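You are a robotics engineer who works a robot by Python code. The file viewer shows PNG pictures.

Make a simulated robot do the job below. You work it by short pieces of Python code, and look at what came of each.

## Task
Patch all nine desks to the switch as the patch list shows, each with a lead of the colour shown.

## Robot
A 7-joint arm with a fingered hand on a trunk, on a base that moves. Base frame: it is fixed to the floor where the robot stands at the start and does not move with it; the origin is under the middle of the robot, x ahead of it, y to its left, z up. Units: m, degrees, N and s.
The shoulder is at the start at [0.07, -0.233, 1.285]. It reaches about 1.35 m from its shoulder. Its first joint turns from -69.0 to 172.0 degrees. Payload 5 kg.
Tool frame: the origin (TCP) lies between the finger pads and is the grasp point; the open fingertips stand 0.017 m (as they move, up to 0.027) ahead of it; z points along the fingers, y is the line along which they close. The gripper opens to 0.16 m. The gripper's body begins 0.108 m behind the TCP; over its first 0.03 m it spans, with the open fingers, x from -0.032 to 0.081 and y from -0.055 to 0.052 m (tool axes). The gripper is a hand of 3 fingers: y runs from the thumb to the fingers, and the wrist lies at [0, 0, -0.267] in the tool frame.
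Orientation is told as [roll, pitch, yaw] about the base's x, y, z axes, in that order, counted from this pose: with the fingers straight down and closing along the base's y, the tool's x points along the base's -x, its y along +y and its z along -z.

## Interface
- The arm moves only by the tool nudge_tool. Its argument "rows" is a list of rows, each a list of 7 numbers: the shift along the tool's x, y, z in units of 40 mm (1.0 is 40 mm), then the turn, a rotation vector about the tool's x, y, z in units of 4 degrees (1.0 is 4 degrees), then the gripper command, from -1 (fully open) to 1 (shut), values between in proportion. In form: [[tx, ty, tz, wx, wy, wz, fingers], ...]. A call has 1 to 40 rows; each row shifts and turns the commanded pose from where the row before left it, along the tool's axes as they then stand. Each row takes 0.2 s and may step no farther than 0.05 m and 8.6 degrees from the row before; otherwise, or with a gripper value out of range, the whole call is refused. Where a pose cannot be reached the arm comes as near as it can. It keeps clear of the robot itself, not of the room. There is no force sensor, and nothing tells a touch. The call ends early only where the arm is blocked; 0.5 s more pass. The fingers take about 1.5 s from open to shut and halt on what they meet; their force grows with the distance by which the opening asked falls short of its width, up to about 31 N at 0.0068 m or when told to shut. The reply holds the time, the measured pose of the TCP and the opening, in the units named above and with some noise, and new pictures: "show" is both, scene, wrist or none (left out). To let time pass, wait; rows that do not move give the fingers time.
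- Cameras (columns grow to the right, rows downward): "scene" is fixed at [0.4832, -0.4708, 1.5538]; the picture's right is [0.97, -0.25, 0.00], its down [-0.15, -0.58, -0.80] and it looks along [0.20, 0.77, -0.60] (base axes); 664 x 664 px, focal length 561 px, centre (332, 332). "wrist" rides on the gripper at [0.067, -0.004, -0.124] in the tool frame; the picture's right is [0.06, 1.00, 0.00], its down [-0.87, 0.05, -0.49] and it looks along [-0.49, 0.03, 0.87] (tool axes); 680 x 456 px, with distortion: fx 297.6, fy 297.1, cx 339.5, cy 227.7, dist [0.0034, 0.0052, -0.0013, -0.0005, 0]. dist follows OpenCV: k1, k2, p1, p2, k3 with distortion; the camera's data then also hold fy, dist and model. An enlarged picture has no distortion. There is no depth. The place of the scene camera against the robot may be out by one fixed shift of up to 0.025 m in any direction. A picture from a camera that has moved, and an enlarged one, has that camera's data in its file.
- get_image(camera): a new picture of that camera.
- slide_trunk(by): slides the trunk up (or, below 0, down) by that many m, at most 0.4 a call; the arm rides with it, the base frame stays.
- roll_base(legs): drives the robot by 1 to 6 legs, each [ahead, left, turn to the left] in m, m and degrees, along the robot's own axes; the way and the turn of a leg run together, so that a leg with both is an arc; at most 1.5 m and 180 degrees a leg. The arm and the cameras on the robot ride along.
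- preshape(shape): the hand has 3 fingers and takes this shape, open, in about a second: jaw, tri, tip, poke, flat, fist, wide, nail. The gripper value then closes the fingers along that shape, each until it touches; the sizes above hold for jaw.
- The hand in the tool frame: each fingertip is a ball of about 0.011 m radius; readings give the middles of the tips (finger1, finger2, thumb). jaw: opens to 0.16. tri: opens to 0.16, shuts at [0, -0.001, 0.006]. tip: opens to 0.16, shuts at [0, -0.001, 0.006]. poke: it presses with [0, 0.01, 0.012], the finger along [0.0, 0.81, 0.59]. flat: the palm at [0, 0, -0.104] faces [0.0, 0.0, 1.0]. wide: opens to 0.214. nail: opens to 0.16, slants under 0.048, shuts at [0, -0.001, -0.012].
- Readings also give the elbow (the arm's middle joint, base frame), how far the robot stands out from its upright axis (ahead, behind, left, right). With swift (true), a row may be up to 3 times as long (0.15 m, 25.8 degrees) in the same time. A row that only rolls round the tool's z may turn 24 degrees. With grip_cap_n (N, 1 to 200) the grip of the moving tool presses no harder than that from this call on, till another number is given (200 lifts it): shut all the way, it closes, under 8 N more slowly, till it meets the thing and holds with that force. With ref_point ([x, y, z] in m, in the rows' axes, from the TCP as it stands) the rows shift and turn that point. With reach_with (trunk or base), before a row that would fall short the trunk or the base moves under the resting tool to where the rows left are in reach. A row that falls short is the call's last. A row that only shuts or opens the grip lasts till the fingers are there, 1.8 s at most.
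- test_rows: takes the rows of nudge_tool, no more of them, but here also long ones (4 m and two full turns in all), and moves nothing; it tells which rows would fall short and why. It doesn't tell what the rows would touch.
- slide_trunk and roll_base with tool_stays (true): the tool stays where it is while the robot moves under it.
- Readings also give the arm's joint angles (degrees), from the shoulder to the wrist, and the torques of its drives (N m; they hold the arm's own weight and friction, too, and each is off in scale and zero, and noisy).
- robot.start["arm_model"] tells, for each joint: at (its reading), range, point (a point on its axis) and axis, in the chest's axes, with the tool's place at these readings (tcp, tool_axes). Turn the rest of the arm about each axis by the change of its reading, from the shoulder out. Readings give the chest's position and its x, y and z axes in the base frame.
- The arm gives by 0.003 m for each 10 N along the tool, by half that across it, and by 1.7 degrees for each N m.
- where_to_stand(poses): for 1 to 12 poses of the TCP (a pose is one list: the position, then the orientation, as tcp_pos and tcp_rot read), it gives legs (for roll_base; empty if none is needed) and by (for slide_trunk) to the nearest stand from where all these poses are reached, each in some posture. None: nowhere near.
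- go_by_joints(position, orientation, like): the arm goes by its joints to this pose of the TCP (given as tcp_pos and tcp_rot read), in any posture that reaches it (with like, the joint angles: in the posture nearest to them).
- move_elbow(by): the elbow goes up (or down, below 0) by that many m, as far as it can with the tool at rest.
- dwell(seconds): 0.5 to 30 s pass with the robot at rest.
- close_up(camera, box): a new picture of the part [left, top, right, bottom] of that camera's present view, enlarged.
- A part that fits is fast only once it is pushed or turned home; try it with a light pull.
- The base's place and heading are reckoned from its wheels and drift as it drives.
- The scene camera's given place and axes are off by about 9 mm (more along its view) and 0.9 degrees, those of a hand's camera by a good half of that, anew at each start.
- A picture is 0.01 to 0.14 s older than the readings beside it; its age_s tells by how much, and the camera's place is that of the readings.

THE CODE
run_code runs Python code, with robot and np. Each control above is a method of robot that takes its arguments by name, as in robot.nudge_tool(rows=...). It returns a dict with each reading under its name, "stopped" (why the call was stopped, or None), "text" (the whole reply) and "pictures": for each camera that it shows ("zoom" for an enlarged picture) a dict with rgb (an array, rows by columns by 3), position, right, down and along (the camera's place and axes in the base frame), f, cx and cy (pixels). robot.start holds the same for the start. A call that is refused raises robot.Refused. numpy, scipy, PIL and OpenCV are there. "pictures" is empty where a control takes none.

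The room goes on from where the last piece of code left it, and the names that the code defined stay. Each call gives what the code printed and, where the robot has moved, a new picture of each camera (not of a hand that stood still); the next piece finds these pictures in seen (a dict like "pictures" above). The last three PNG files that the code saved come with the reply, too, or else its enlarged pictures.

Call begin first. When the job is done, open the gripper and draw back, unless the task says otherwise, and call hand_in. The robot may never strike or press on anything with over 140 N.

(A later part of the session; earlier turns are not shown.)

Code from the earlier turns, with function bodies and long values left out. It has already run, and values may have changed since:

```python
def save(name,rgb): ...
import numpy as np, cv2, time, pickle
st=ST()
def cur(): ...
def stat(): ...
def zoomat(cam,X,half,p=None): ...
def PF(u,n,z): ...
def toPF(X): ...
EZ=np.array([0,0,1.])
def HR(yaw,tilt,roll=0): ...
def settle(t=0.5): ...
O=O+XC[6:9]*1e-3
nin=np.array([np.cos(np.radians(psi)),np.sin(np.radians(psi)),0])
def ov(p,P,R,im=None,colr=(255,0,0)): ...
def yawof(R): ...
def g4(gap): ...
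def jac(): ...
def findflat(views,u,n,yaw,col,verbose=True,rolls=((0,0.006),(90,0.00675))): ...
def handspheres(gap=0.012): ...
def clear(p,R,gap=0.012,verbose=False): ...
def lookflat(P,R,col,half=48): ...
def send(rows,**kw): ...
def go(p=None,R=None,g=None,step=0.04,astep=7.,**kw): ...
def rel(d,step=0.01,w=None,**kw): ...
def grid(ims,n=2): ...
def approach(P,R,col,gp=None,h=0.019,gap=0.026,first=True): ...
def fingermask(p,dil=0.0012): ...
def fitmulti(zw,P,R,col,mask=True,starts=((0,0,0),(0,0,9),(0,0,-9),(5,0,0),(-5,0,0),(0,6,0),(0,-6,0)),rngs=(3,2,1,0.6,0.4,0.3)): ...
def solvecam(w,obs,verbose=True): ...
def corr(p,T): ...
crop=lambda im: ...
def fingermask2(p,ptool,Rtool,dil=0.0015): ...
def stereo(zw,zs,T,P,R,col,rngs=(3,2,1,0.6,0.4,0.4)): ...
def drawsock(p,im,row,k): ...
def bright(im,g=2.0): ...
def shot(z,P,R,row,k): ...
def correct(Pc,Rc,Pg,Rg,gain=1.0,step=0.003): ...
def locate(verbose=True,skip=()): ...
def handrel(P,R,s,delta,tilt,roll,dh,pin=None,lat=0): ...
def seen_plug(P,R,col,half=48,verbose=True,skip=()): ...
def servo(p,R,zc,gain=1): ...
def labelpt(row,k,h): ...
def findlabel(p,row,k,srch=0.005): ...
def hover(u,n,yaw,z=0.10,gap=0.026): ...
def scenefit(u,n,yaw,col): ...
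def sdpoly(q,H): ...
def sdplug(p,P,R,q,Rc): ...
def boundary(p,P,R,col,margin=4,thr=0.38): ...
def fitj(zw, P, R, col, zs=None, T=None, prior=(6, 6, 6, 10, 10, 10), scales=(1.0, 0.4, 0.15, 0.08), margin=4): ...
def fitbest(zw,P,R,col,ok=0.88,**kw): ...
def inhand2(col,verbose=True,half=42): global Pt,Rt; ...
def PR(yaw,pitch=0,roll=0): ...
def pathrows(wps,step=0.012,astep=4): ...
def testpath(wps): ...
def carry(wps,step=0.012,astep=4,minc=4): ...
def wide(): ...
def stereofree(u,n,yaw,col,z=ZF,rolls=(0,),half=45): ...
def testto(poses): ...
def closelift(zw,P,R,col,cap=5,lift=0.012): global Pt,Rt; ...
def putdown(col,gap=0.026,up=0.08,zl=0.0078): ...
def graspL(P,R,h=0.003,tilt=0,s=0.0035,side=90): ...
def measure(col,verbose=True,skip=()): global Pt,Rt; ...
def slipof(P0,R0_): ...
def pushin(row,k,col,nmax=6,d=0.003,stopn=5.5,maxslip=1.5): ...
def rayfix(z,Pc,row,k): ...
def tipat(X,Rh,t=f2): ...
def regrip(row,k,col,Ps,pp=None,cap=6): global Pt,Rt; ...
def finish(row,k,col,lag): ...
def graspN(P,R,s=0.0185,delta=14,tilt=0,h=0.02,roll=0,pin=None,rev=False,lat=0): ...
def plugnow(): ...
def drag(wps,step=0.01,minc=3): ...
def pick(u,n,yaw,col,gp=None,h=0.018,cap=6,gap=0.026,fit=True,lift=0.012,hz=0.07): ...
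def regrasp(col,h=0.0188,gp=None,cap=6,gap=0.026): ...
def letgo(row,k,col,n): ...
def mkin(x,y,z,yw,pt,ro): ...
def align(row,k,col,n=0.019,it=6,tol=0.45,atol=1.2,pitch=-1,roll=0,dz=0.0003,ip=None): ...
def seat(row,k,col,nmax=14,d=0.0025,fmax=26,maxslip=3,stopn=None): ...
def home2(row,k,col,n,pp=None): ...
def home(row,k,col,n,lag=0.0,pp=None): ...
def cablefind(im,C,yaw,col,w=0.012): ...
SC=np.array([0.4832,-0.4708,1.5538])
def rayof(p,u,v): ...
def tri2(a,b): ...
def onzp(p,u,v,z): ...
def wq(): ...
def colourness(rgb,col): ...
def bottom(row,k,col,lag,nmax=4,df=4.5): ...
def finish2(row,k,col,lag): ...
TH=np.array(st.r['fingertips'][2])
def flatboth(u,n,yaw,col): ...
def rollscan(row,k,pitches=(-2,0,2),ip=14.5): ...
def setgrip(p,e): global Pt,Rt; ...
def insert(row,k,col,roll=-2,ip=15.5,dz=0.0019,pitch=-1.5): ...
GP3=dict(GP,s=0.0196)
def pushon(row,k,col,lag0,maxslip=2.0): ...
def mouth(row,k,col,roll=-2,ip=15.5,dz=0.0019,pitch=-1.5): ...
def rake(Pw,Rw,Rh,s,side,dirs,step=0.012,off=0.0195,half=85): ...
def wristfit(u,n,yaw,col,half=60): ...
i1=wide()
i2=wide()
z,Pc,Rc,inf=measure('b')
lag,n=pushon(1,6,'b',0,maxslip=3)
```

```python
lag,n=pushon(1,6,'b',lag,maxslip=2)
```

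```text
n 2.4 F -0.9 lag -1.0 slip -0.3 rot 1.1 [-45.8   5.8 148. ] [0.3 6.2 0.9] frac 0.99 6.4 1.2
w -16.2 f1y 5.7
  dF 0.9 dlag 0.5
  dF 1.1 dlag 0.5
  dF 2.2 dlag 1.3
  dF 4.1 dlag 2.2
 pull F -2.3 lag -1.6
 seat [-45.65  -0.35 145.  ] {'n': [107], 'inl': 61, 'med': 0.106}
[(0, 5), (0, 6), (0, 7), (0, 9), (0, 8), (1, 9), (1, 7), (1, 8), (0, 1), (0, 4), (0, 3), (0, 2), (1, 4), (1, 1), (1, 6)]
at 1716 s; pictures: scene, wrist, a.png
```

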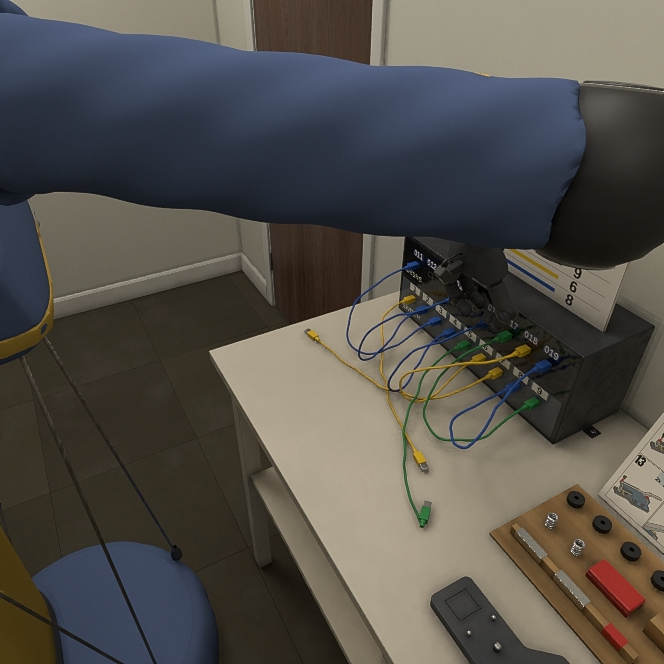

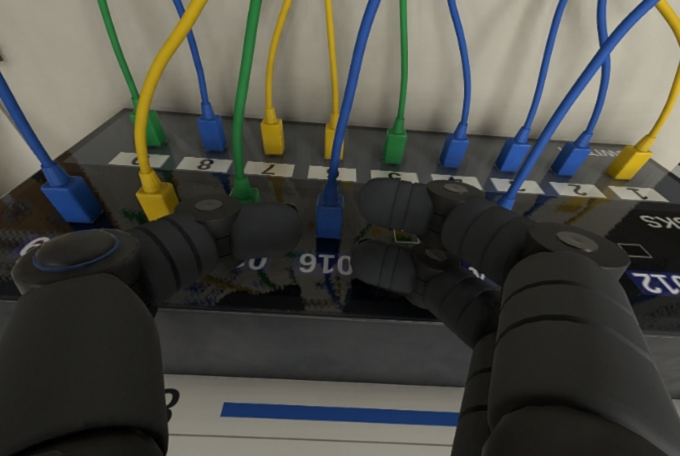

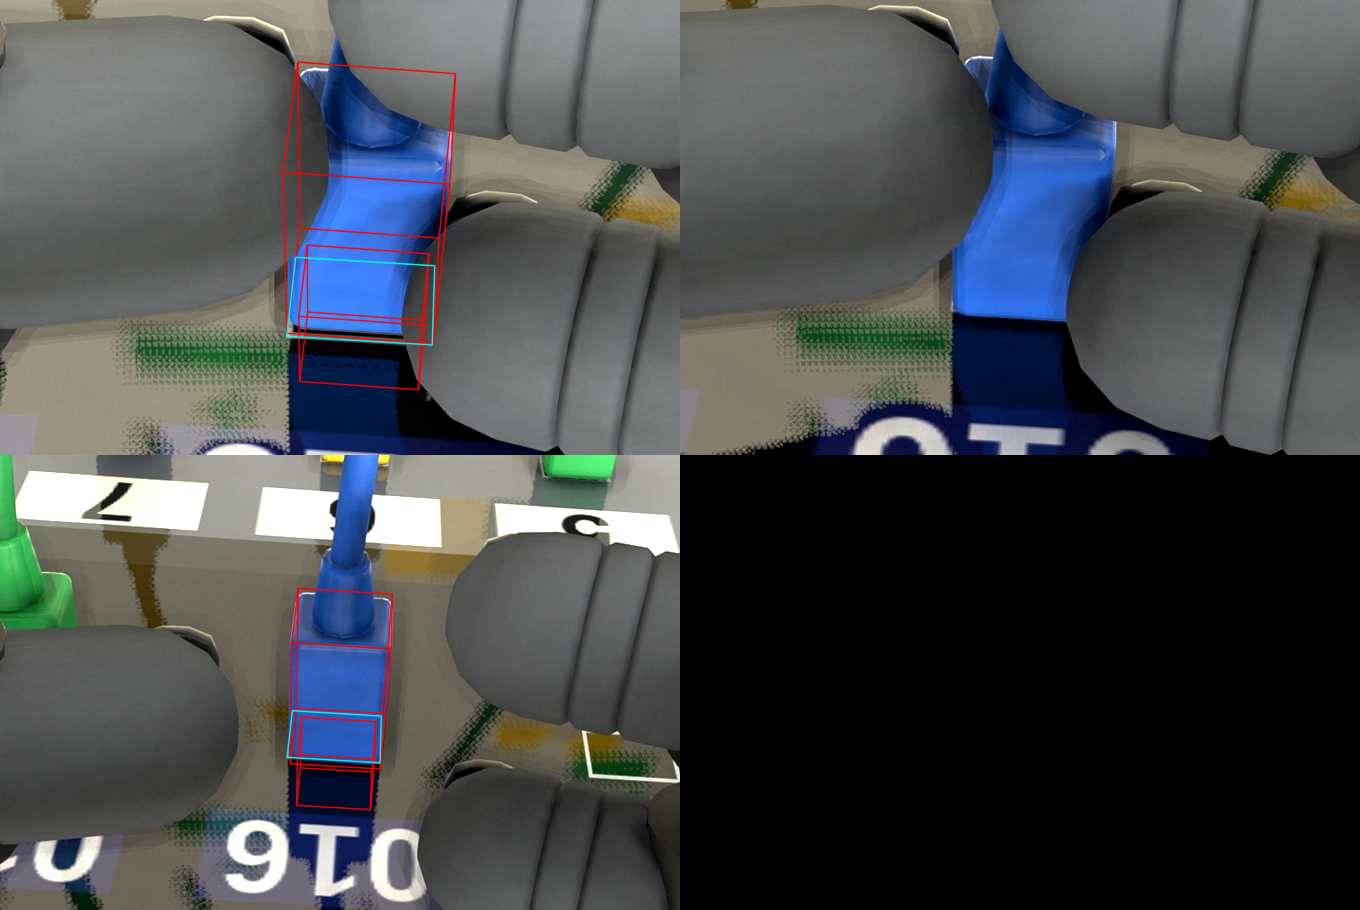

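```python
rel(EZ*0.04-nin*0.03,step=0.012)
Rh=HR(20,0,9);p1=tipat(PF(-0.232,0.292,0.06),Rh,TH);print(testto([(PF(-0.1,0.27,0.2),HR(10,5)),(p1,Rh),(p1-EZ*0.05,Rh)]))
go(PF(-0.1,0.27,0.2),HR(10,5));go(p1+EZ*0.03,Rh,g=-1);go(p1,Rh);settle()
Pw,Rw,zs=scenefit(-0.2414,0.2729,42,'g');o=findflat([zs],-0.2414,0.2729,42,'g')
save('b.png',zoomat('wrist',Pw,90)['rgb']);save('a.png',grid([ov(zs,*o[0][:2]),ov(zs,*o[1][:2])]))
```

```text
every row is in reach
scene [-241.4  272.9    6.1] 41.9 {'n': [79], 'inl': 70, 'med': 0.033}
 roll 0 [-241.4  272.8    6. ] 41.8 {'n': [78], 'inl': 69, 'med': 0.034}
 roll 90 [-242.7  273.     6.8] 40.3 {'n': [57], 'inl': 49, 'med': 0.09}
at 1722 s; pictures: scene, wrist, b.png, a.png
```

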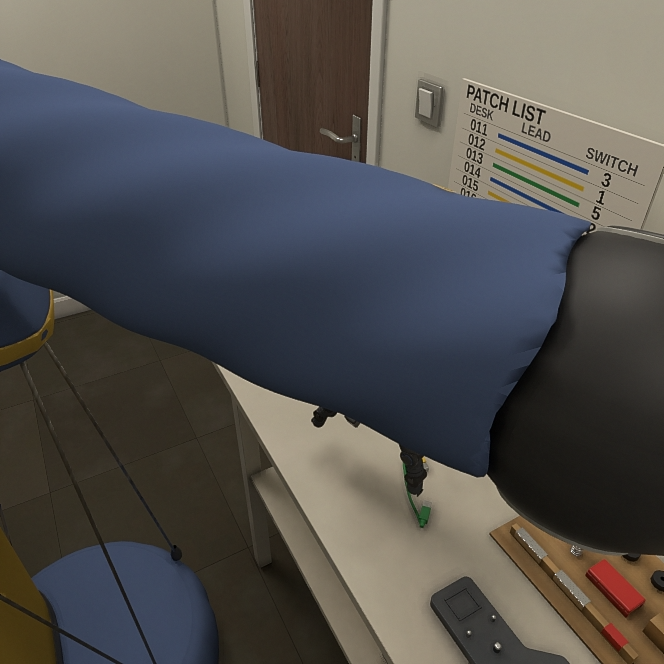

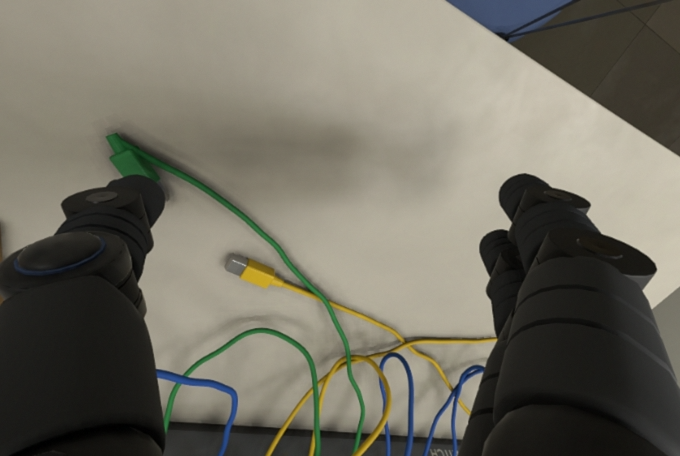

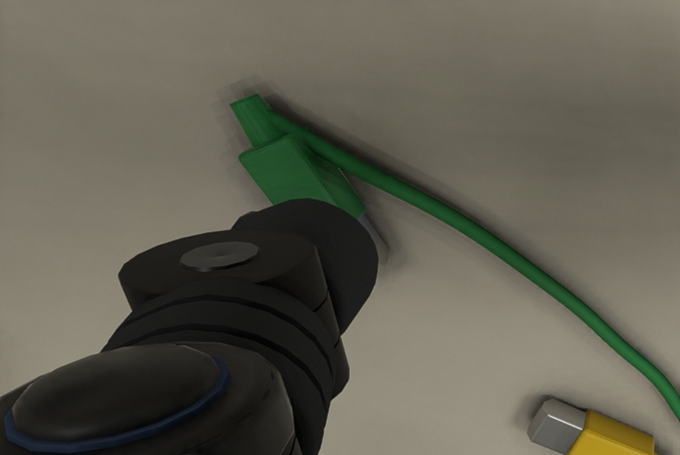

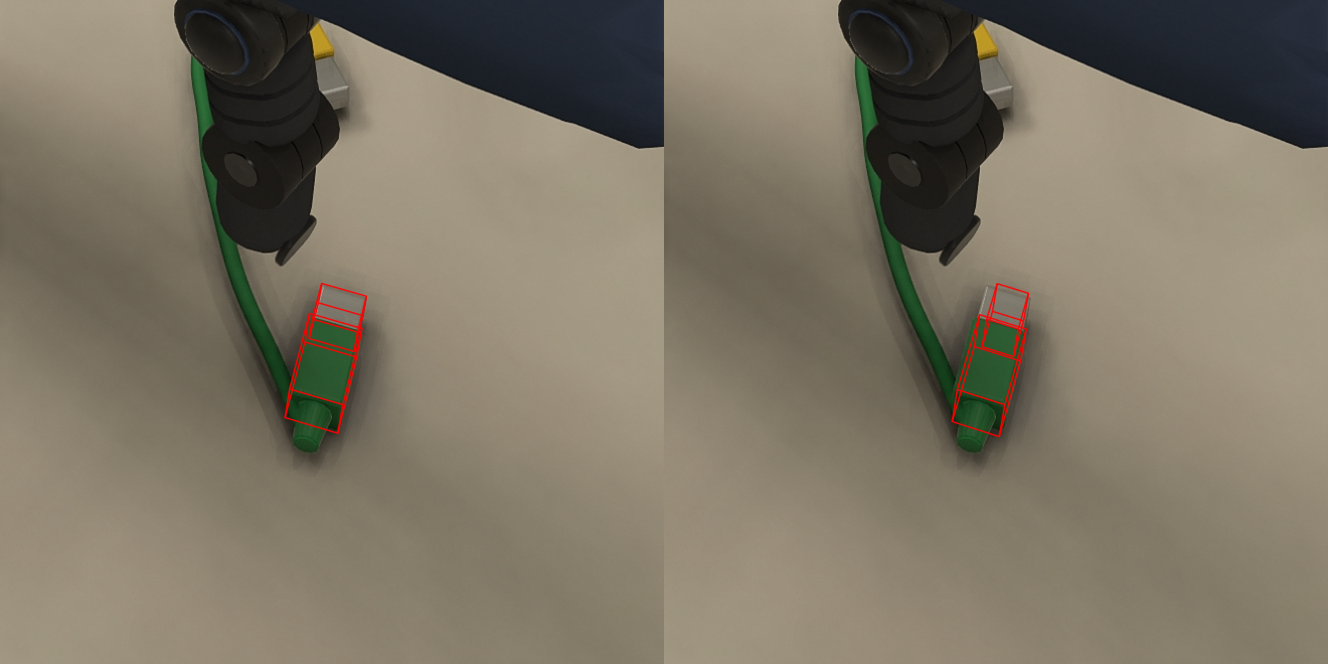

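```python
B=Pw-Rw[:,0]*0.0337
def arcpt(th,r,l,h):
    F=PR(th);X=B+F[:,0]*r+F[:,1]*l;X[2]=O[2]+h;return X
X=arcpt(42,0.031,0.0215,0.0195)
go(tipat(X+EZ*0.012,Rh,TH),Rh,step=0.008);settle();p,R=cur();e=X+EZ*0.012-(p+R@TH)
rel(e*[0.5,0.5,0]-EZ*0.012,step=0.003);settle();p,R=cur();print('thumb',(toPF(p+R@TH)*1e3).round(1),'aim',(toPF(X)*1e3).round(1))
Cc=PF(-0.262,0.283,0.006);ims=[zoomat('scene',Cc,65)['rgb']];Xp=X
for seq in([(32,0.03,0.0215,0.0195),(20,0.029,0.0215,0.019)],[(8,0.028,0.0215,0.0175),(-5,0.027,0.021,0.0165),(-18,0.027,0.0205,0.016)]):
    for s_ in seq: X=arcpt(*s_);rel(X-Xp,step=0.003);Xp=X
    settle();ims.append(zoomat('scene',Cc,65)['rgb'])
ims.append(cv2.resize(zoomat('wrist',Cc,80)['rgb'][:,112:567],(664,664)))
save('a.png',grid(ims))
```

```text
thumb [-227.4  288.2   20. ] aim [-227.2  289.4   19.5]
at 1733 s; pictures: scene, wrist, a.png
```

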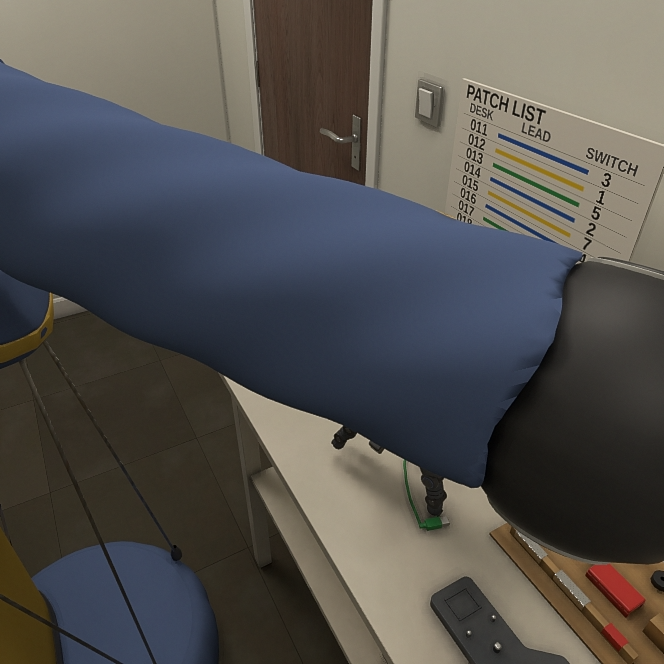

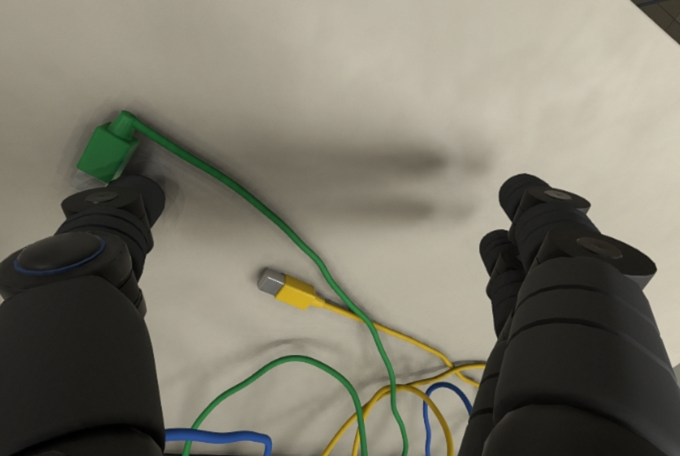

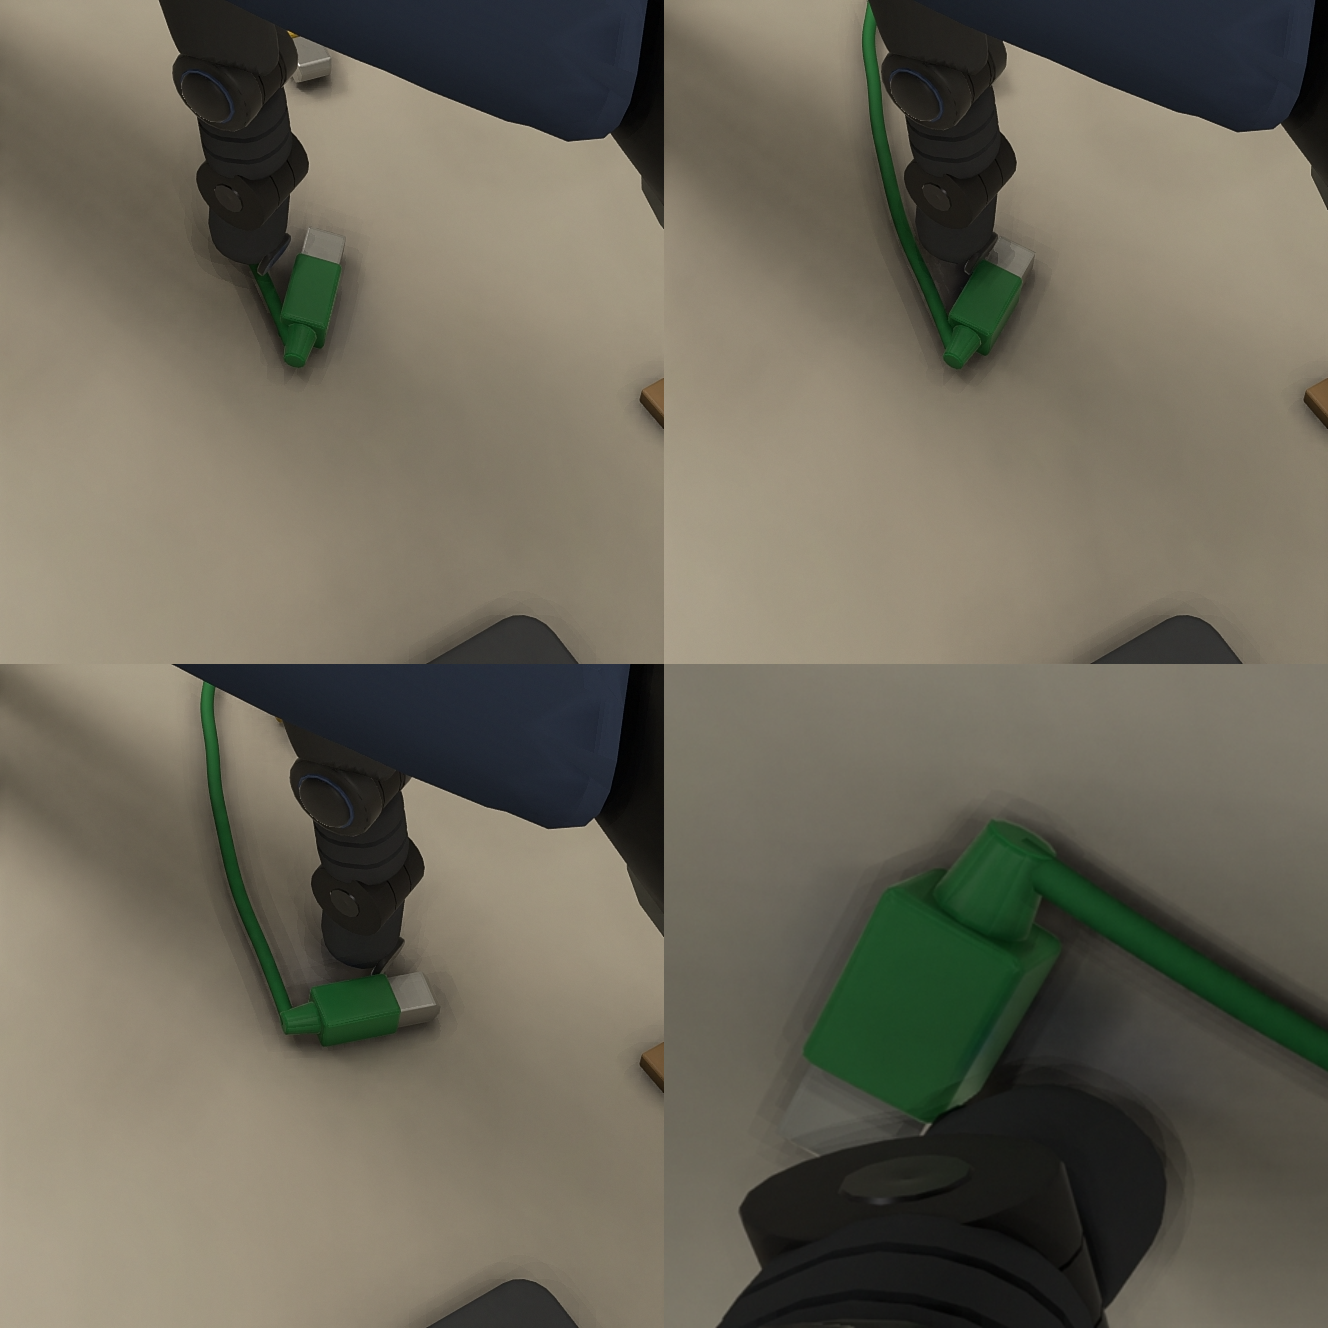

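```python
ims=[]
for seq in([(-32,0.025,0.0195,0.016),(-46,0.023,0.0185,0.0155),(-60,0.022,0.018,0.0155)],[(-74,0.022,0.018,0.0155),(-86,0.022,0.018,0.0155),(-96,0.022,0.018,0.0155)]):
    for s_ in seq: X=arcpt(*s_);rel(X-Xp,step=0.003);Xp=X
    settle();ims.append(zoomat('scene',Cc,65)['rgb'])
rel(nin*0.005+EZ*0.004,step=0.003);rel(EZ*0.05,step=0.015);settle()
Pw,Rw,zs=scenefit(-0.298,0.303,-93,'g');ims.append(ov(zs,Pw,Rw))
save('a.png',grid(ims))
```

```text
scene [-298.   303.     6.1] -93.0 {'n': [0], 'inl': 0, 'med': 9}
at 1743 s; pictures: scene, wrist, a.png
```

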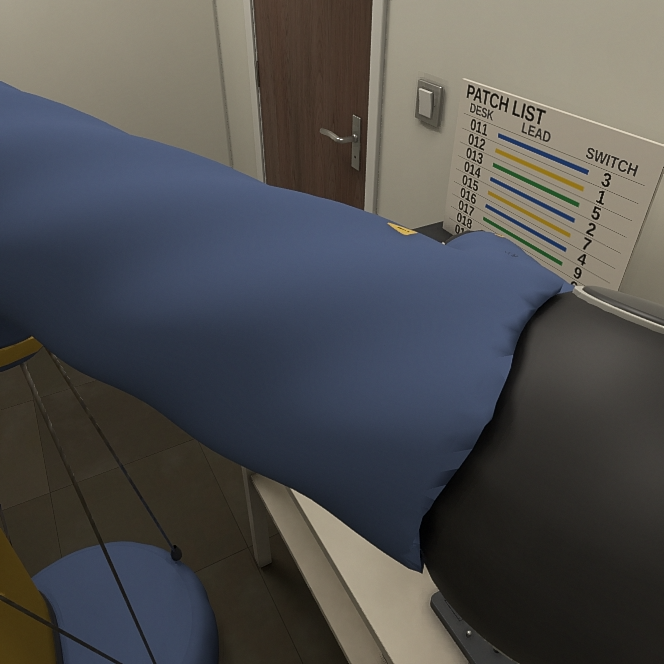

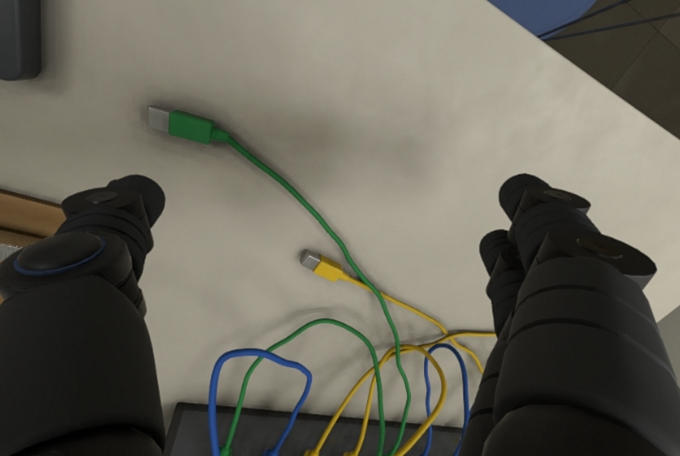

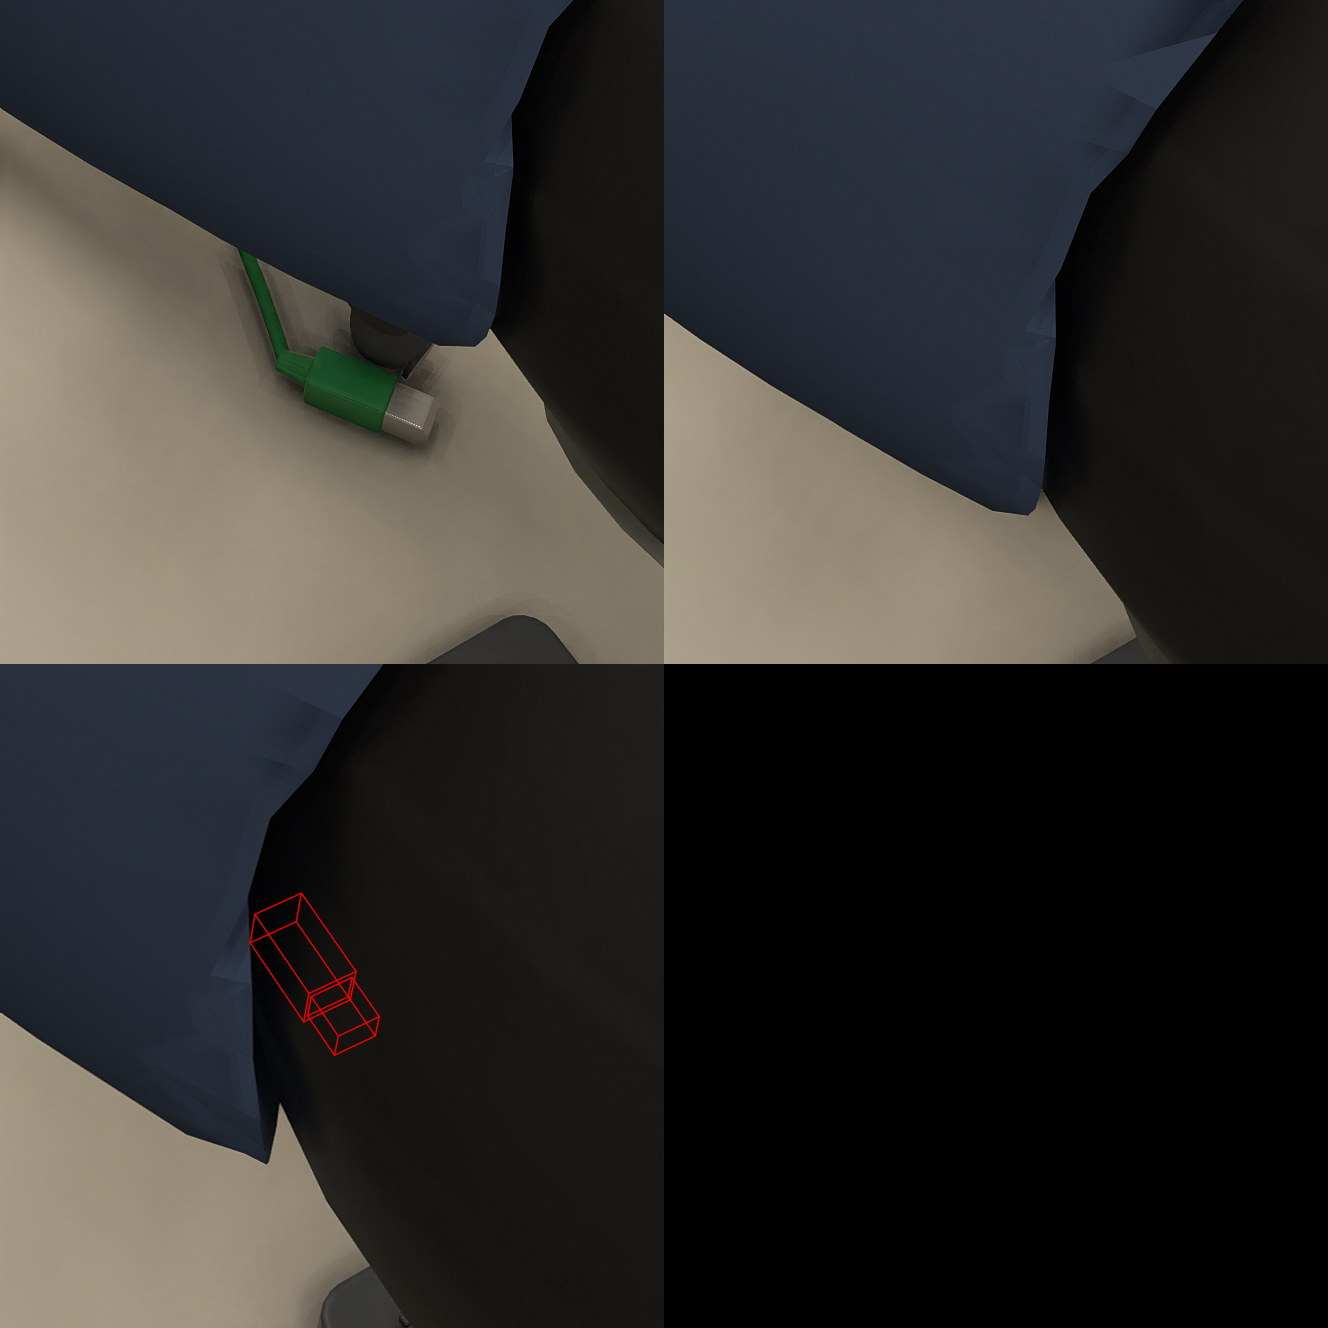

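```python
print(st.r['elbow'],np.linalg.norm(st.r['elbow']-SC));stat()
Pw,Rw,i1=wristfit(-0.297,0.297,-85,'g');save('b.png',i1)
pg,Rg=graspN(Pw,Rw,h=0.07,**GP3)
W=[(PF(-0.24,0.30,0.09),HR(-20,8)),(pg,Rg),graspN(Pw,Rw,h=0.017,**GP3)];tx=testto(W);print(tx);assert tx.startswith('every')
for p_,R_ in W[:2]: go(p_,R_,g=g4(0.025));print(np.linalg.norm(st.r['elbow']-SC))
settle();stat();q=toPF(Pw)
inf=pick(q[0],q[1],yawof(Rw),'g',gp=GP3,h=0.0170,cap=7.5,gap=0.025,fit=False);wq()
```

```text
[0.5825, -0.3777, 1.4067] 0.20041584268714888
t 1742.9 pos [0.7051, 0.0291, 0.8884] rot [8.6, -0.3, 35.5] gap 0.1587 err [0.8 0.4 0.2] [-0.15 -0.48  0.42] q [86.0, 65.8, -111.8, 120.3, -63.8, -7.0, 30.1] chest [0.0901, 0.2433, 1.441]
wrist [-294.3  300.8    6.1] -84.2 {'n': [130], 'inl': 127, 'med': 0.05}
every row is in reach
0.19541675977254366
0.24666961709947172
t 1747.9 pos [0.727, -0.0347, 0.8577] rot [-1.0, -10.9, -63.9] gap 0.0251 err [ 1.2 -1.7  1.5] [0.04 0.05 0.09] q [82.3, 61.2, -112.2, 119.4, -75.2, -24.3, 136.9] chest [0.0892, 0.2445, 1.442]
flat [-294.2  297.9    6.1] -84.0 {'n': [112], 'inl': 108, 'med': 0.032} | freez [-294.3  297.9    6.1] {'n': [112], 'inl': 108, 'med': 0.03}
flat [-294.   297.3    6.1] -84.3 {'n': [112], 'inl': 108, 'med': 0.047} | freez [-293.4  297.4    6.7] {'n': [112], 'inl': 107, 'med': 0.036}
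flat [-294.8  298.5    6.1] -84.0 {'n': [108], 'inl': 89, 'med': 0.054} | freez [-293.7  298.7    7.2] {'n': [107], 'inl': 102, 'med': 0.044}
 off (along,lat,up) [ 0.2 -1.3  0.3]
inhand [-26.9   0.6   2.2] [ 5.6  4.1 -0.6] {'inl': 83, 'n': [107, 0], 'med': 0.063, 'frac': 0.87, 'cost': 1.34} [[0.0147, 0.0065, -0.0121], [-0.0147, 0.0142, -0.012], [0.0001, -0.0172, -0.013]]
inhand [-24.6   0.    3.7] [ 2.  12.1  0.4] {'inl': 73, 'n': [89, 0], 'med': 0.053, 'frac': 0.89, 'cost': 1.28} [[0.0147, 0.0065, -0.0121], [-0.0149, 0.0141, -0.0106], [0.0001, -0.0161, -0.0127]]
t 1757.9 pos [0.729, -0.0319, 0.8143] rot [-1.0, -10.9, -63.9] gap 0.0026 err [ 0.  -0.5 -1.3] [0.04 0.05 0.23] q [79.2, 60.0, -112.2, 116.6, -72.5, -26.0, 135.0] chest [0.0875, 0.2446, 1.4338]
w -18.1 f1y 6.5
at 1758 s; pictures: scene, wrist, b.png, a.png
```

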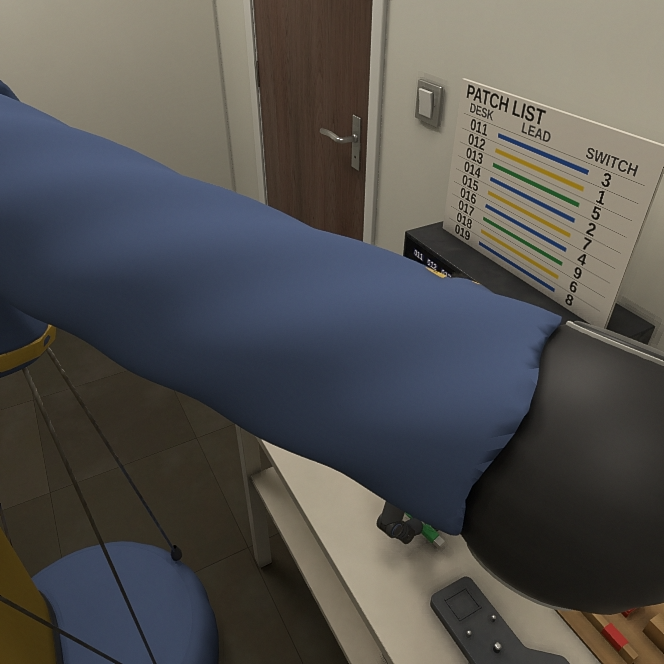

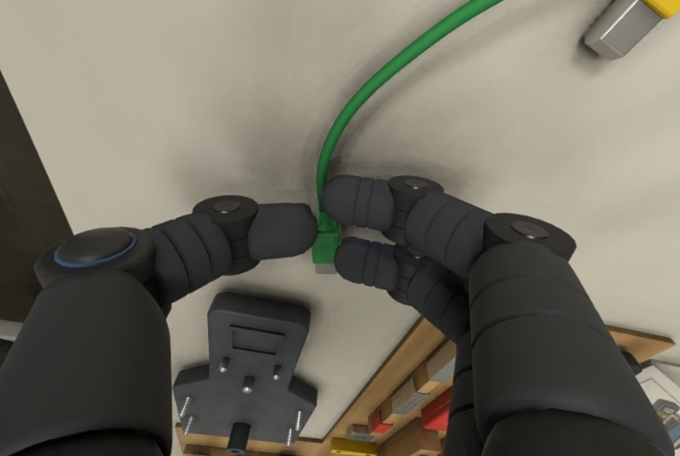

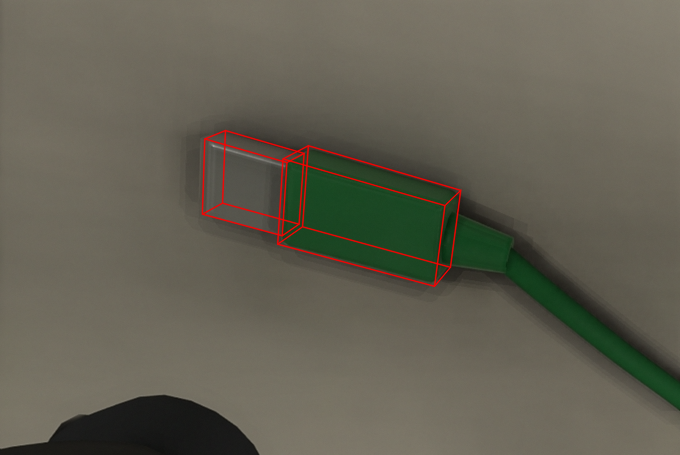

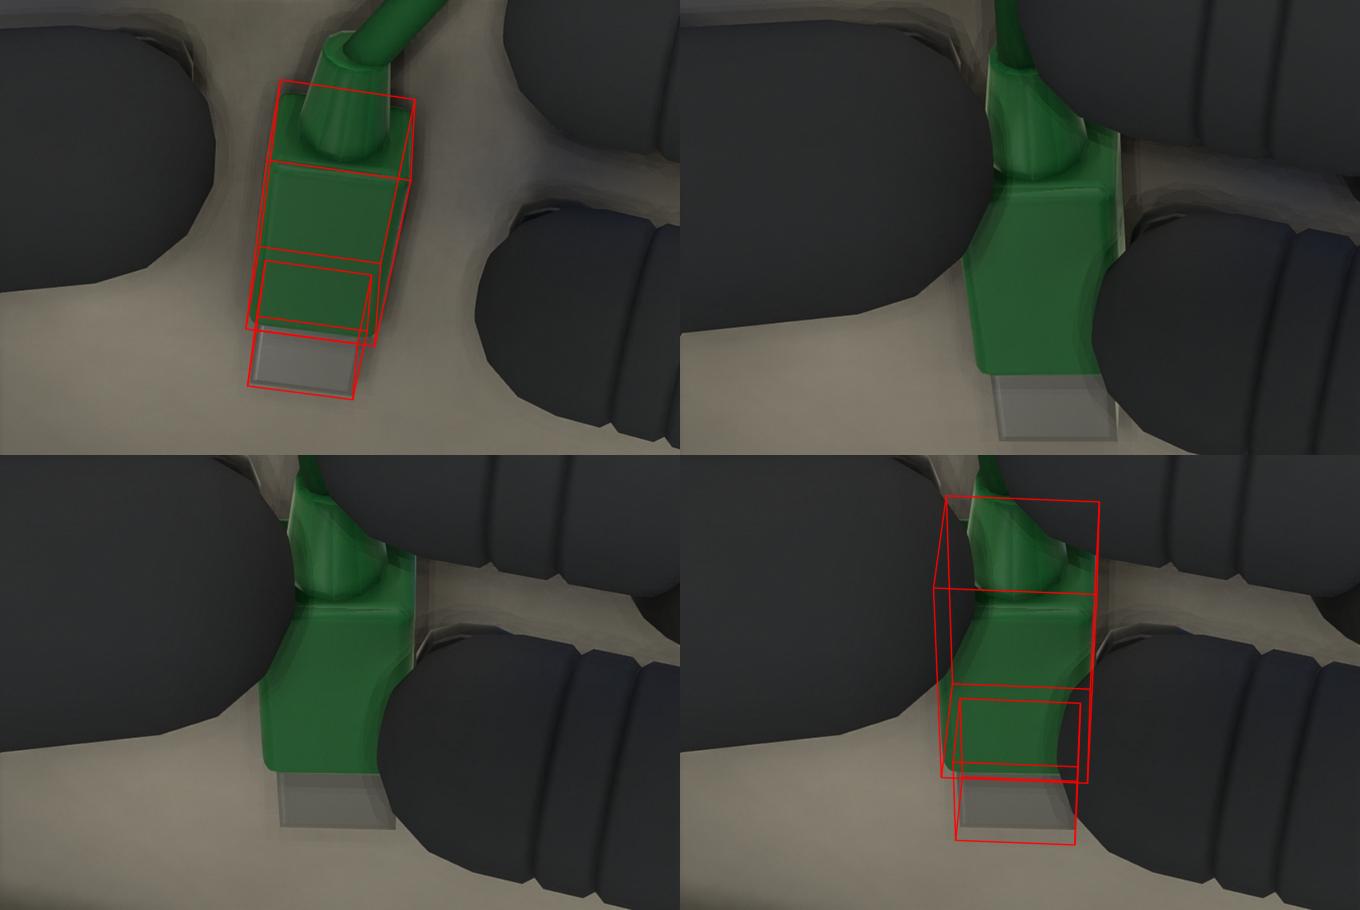

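```python
setgrip([-24.8,0,4.2],[1.5,15,0])
carry([(-0.27,0.305,0.06,-84,0,0),(-0.17,0.31,0.12,-78,0,0),(-0.07,0.28,0.18,-62,0,0)]);print(np.linalg.norm(st.r['elbow']-SC));i1=wide()
carry([(0.015,0.19,0.205,-35,0,0)]);i2=wide()
carry([(0.075,0.09,0.195,-10,0,-1),(0.092,0.048,0.17,0,-2,-2),(0.092,0.033,0.157,0,-2,-2)])
z,Pc,Rc,inf=measure('g');wq();rollscan(1,3,pitches=(-2,),ip=15.5);save('a.png',grid([i1,i2,wide()]));save('b.png',shot(z,Pc,Rc,1,3));stat()
```

```text
0.47074711895029164
tool [-24.2   0.    5.7] [ 1.4 22.5  2.4] | PF [ 96.1  36.6 157.3] [0.2 9.1 0.6] frac 0.93 ns 4
w -16.6 f1y 6.1
-2 [(-6, (4.7, 37)), (-4, (3.5, 37)), (-2, (2.2, 37)), (0, (1.0, 37)), (2, (-0.2, 37)), (4, (-1.3, 37))]
t 1770.9 pos [0.8669, 0.383, 0.9567] rot [-1.5, -13.2, 14.5] gap 0.0006 err [-2.   2.1  1.3] [ 0.23 -0.11  0.48] q [103.2, 19.9, -125.5, 102.8, -56.8, -7.9, 80.5] chest [0.09, 0.2492, 1.4357]
at 1771 s; pictures: scene, wrist, a.png, b.png
```

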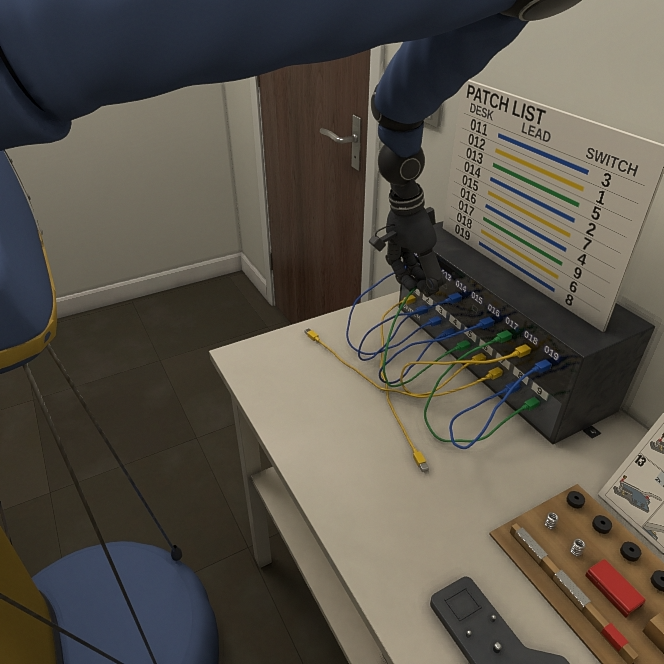

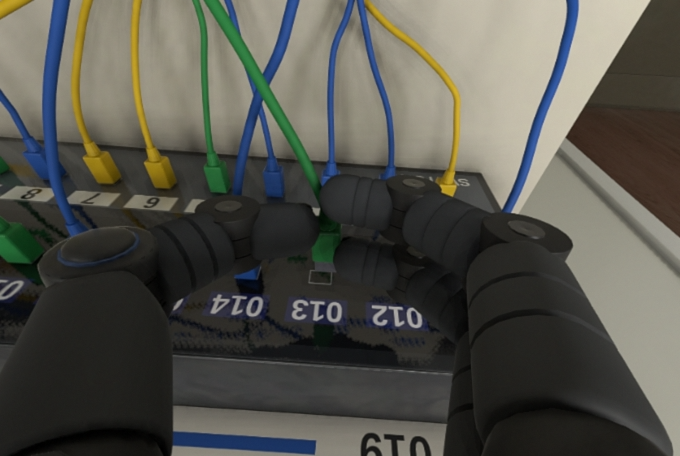

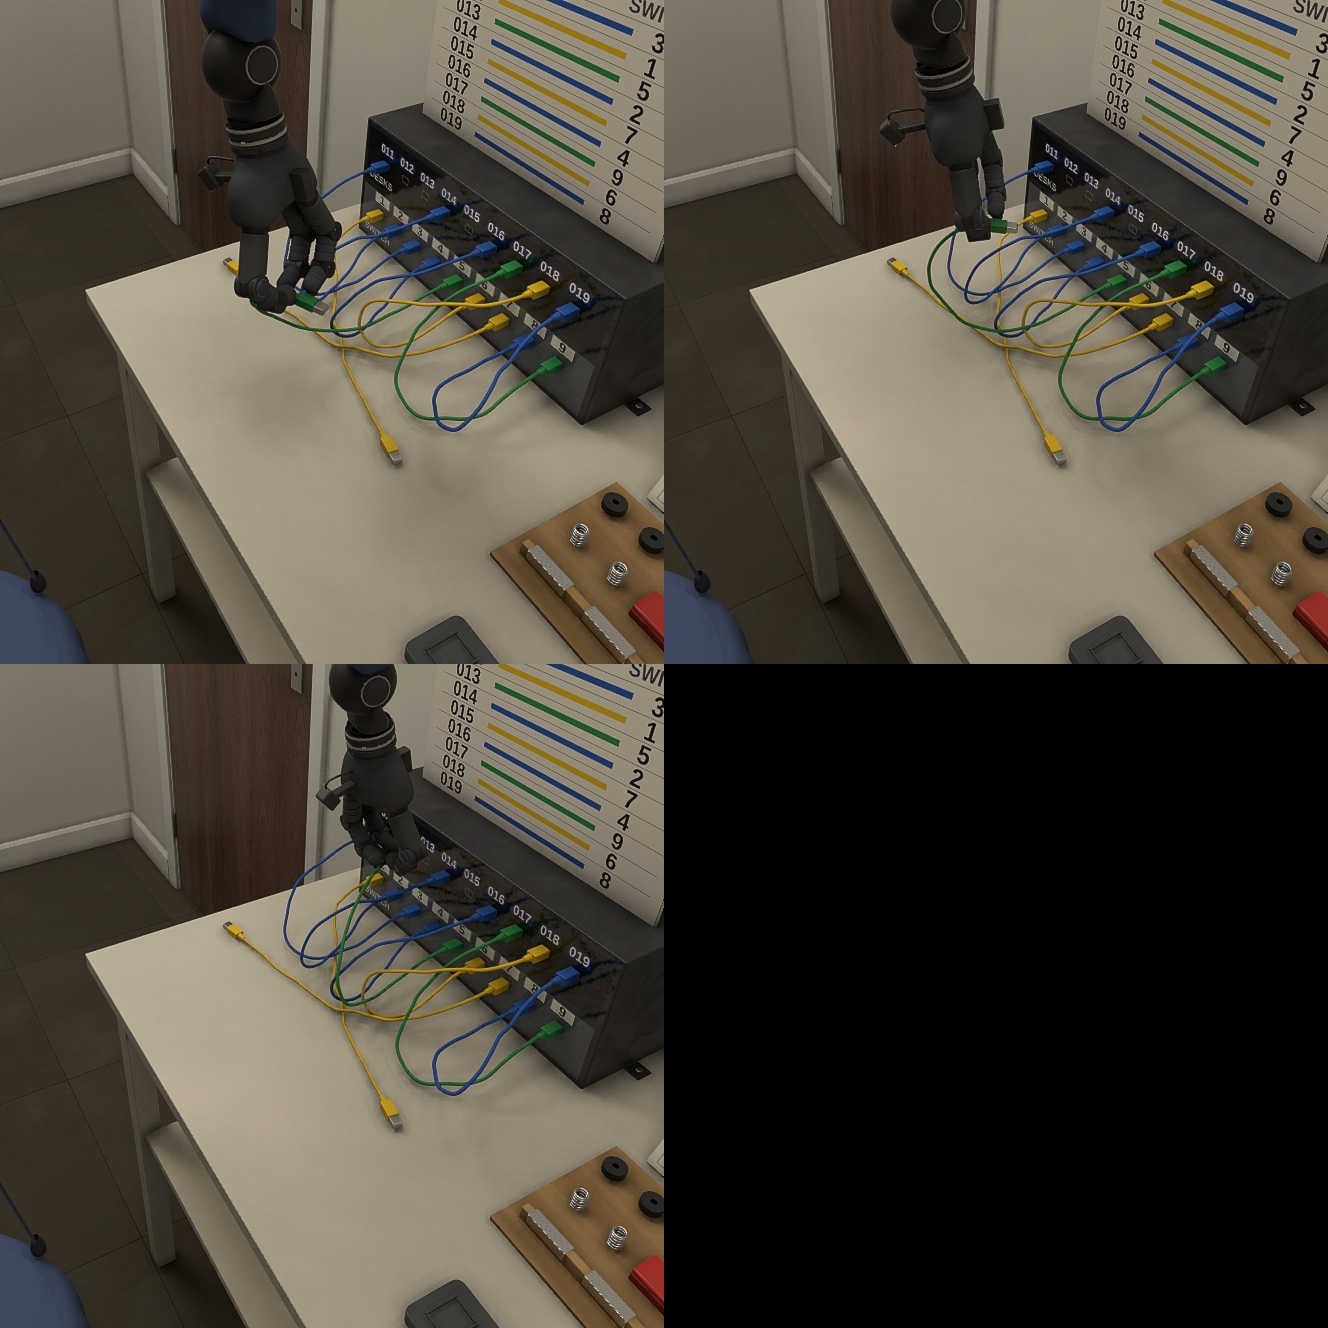

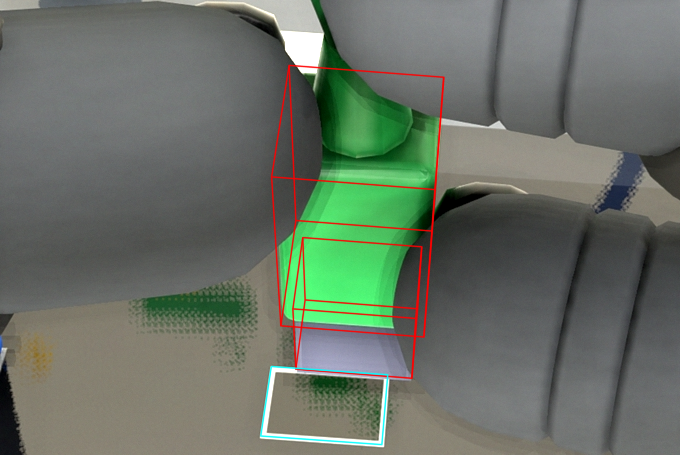

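```python
mouth(1,3,'g',roll=0,ip=19.5,dz=0.0024)
```

```text
tool [-24.1   0.    5.5] [ 1.4 22.4  2.4] | PF [ 96.1  36.7 157.4] [0.2 8.9 0.6] frac 0.93 ns 4
tool [-23.4   0.    4.8] [ 1.3 23.5  2.3] | PF [ 90.1  18.8 147.3] [ 0.1  6.3 -0.3] frac 0.97 ns 4
tool [-23.4   0.1   4.7] [ 1.3 23.5  2.2] | PF [ 91.8  18.6 147.2] [ 0.2  5.7 -0.1] frac 0.96 ns 4
clear {'table': (138.8, 16), 'panel': (21.0, 17), 'list': (72.5, 23), 'plugs': (12.8, 37)}
tool [-23.4   0.1   4.7] [ 1.3 23.5  2.3] | PF [ 91.9  16.  147.3] [ 0.2  5.6 -0. ] frac 0.91 ns 4
at 1776 s; pictures: scene, wrist, a.png, b.png
```

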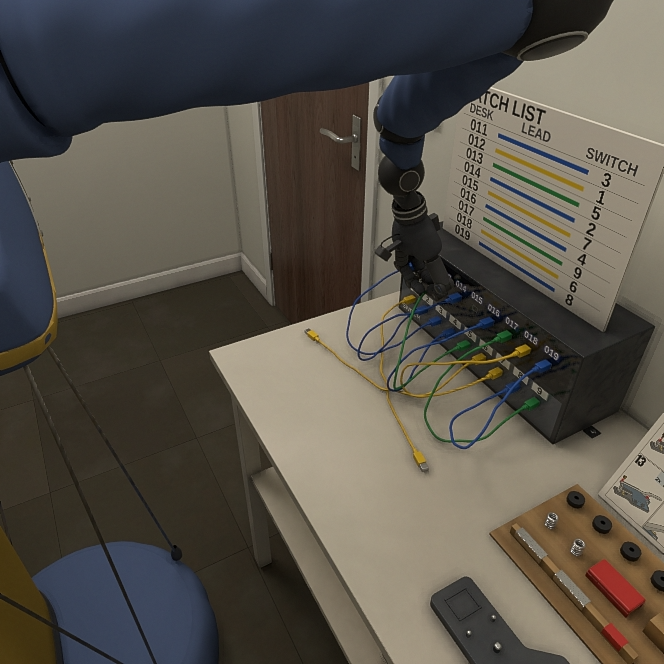

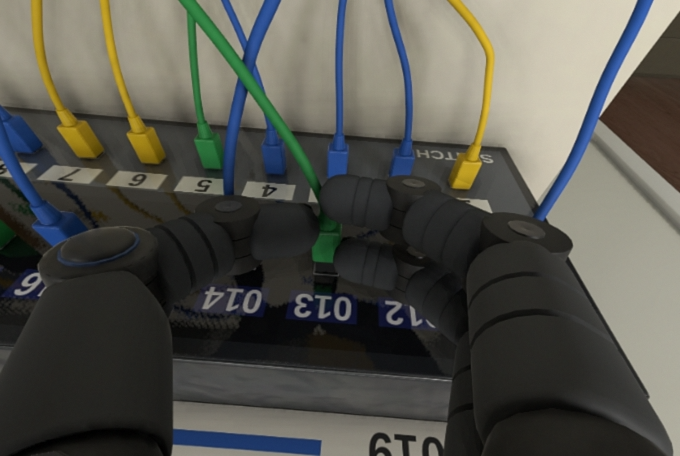

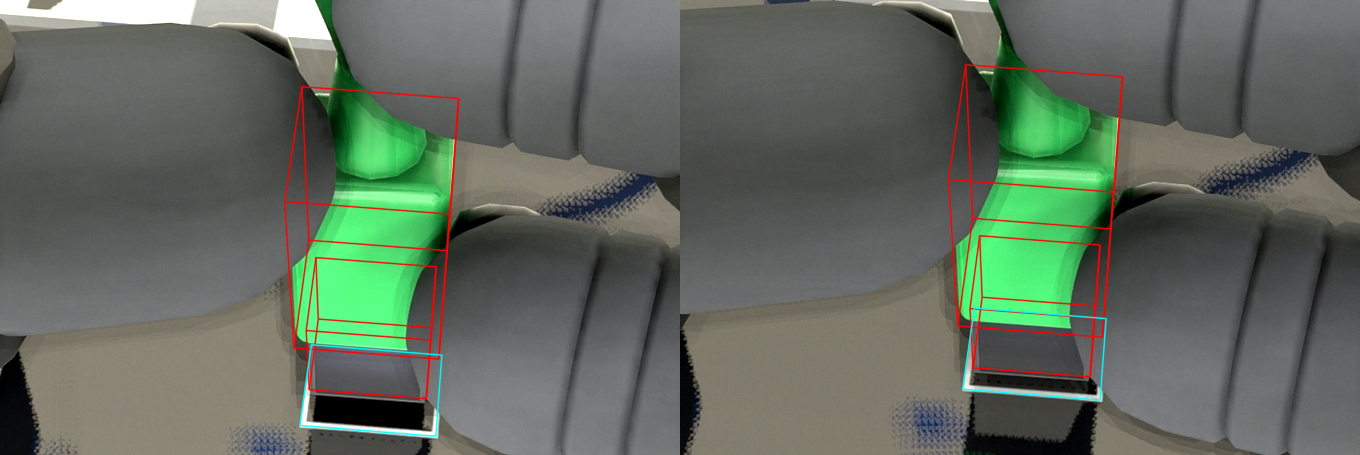

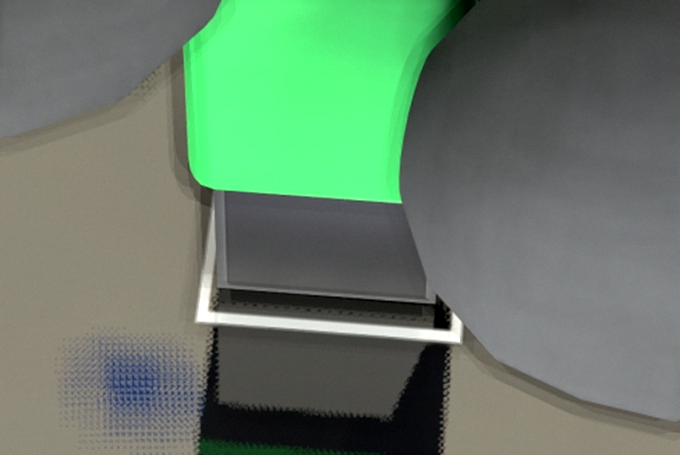

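```python
rel(EZ*0.0005,step=0.003);settle()
lag,n=pushon(1,3,'g',0,maxslip=3.5)
```

```text
n 10.0 F 2.0 lag -0.1 slip 1.3 rot 3.2 [ 92.2  13.6 147.7] [1.1 6.2 3.1] frac 0.93 16.2 9.5
  n 9.0 F 3.4 lag 0.5 slip 2.1 rot 2.8 [ 91.9  12.5 147.8] [1.9 6.7 2.2] frac 0.93 15.1 8.8
  n 7.0 F 2.1 lag 1.0 slip 1.9 rot 2.1 [ 92.   10.4 147.6] [1.4 6.5 1.5] frac 0.91 12.8 6.9
  n 6.1 F 4.8 lag 2.4 slip 1.8 rot 1.5 [ 92.1   9.6 147.8] [1.1 6.3 1. ] frac 0.91 11.8 6.0
  n 5.3 F 6.2 lag 3.0 slip 1.9 rot 1.6 [ 92.1   8.9 147.8] [1.2 6.6 0.9] frac 0.94 10.6 5.1
  n 4.4 F 7.9 lag 4.9 slip 2.7 rot 2.0 [ 92.1   8.3 148.1] [1.6 7.3 0.1] frac 0.92 9.5 4.6
  n 1.9 F 6.6 lag 2.1 slip 2.7 rot 2.1 [ 92.3   6.4 148.5] [ 0.9  7.4 -0.8] frac 0.96 6.8 2.7
w -15.0 f1y 6.1
  dF 0.7 dlag 0.9
  dF 0.2 dlag 2.1
  dF 3.1 dlag 2.8
  dF 6.2 dlag 3.6
 pull F -4.2 lag -2.5
 seat [ 91.32  -0.23 145.  ] {'n': [100], 'inl': 46, 'med': 0.157}
[(0, 5), (0, 6), (0, 7), (0, 9), (0, 8), (1, 9), (1, 7), (1, 8), (0, 1), (0, 4), (0, 3), (0, 2), (1, 4), (1, 1), (1, 6), (1, 3)]
at 1795 s; pictures: scene, wrist, a.png
```

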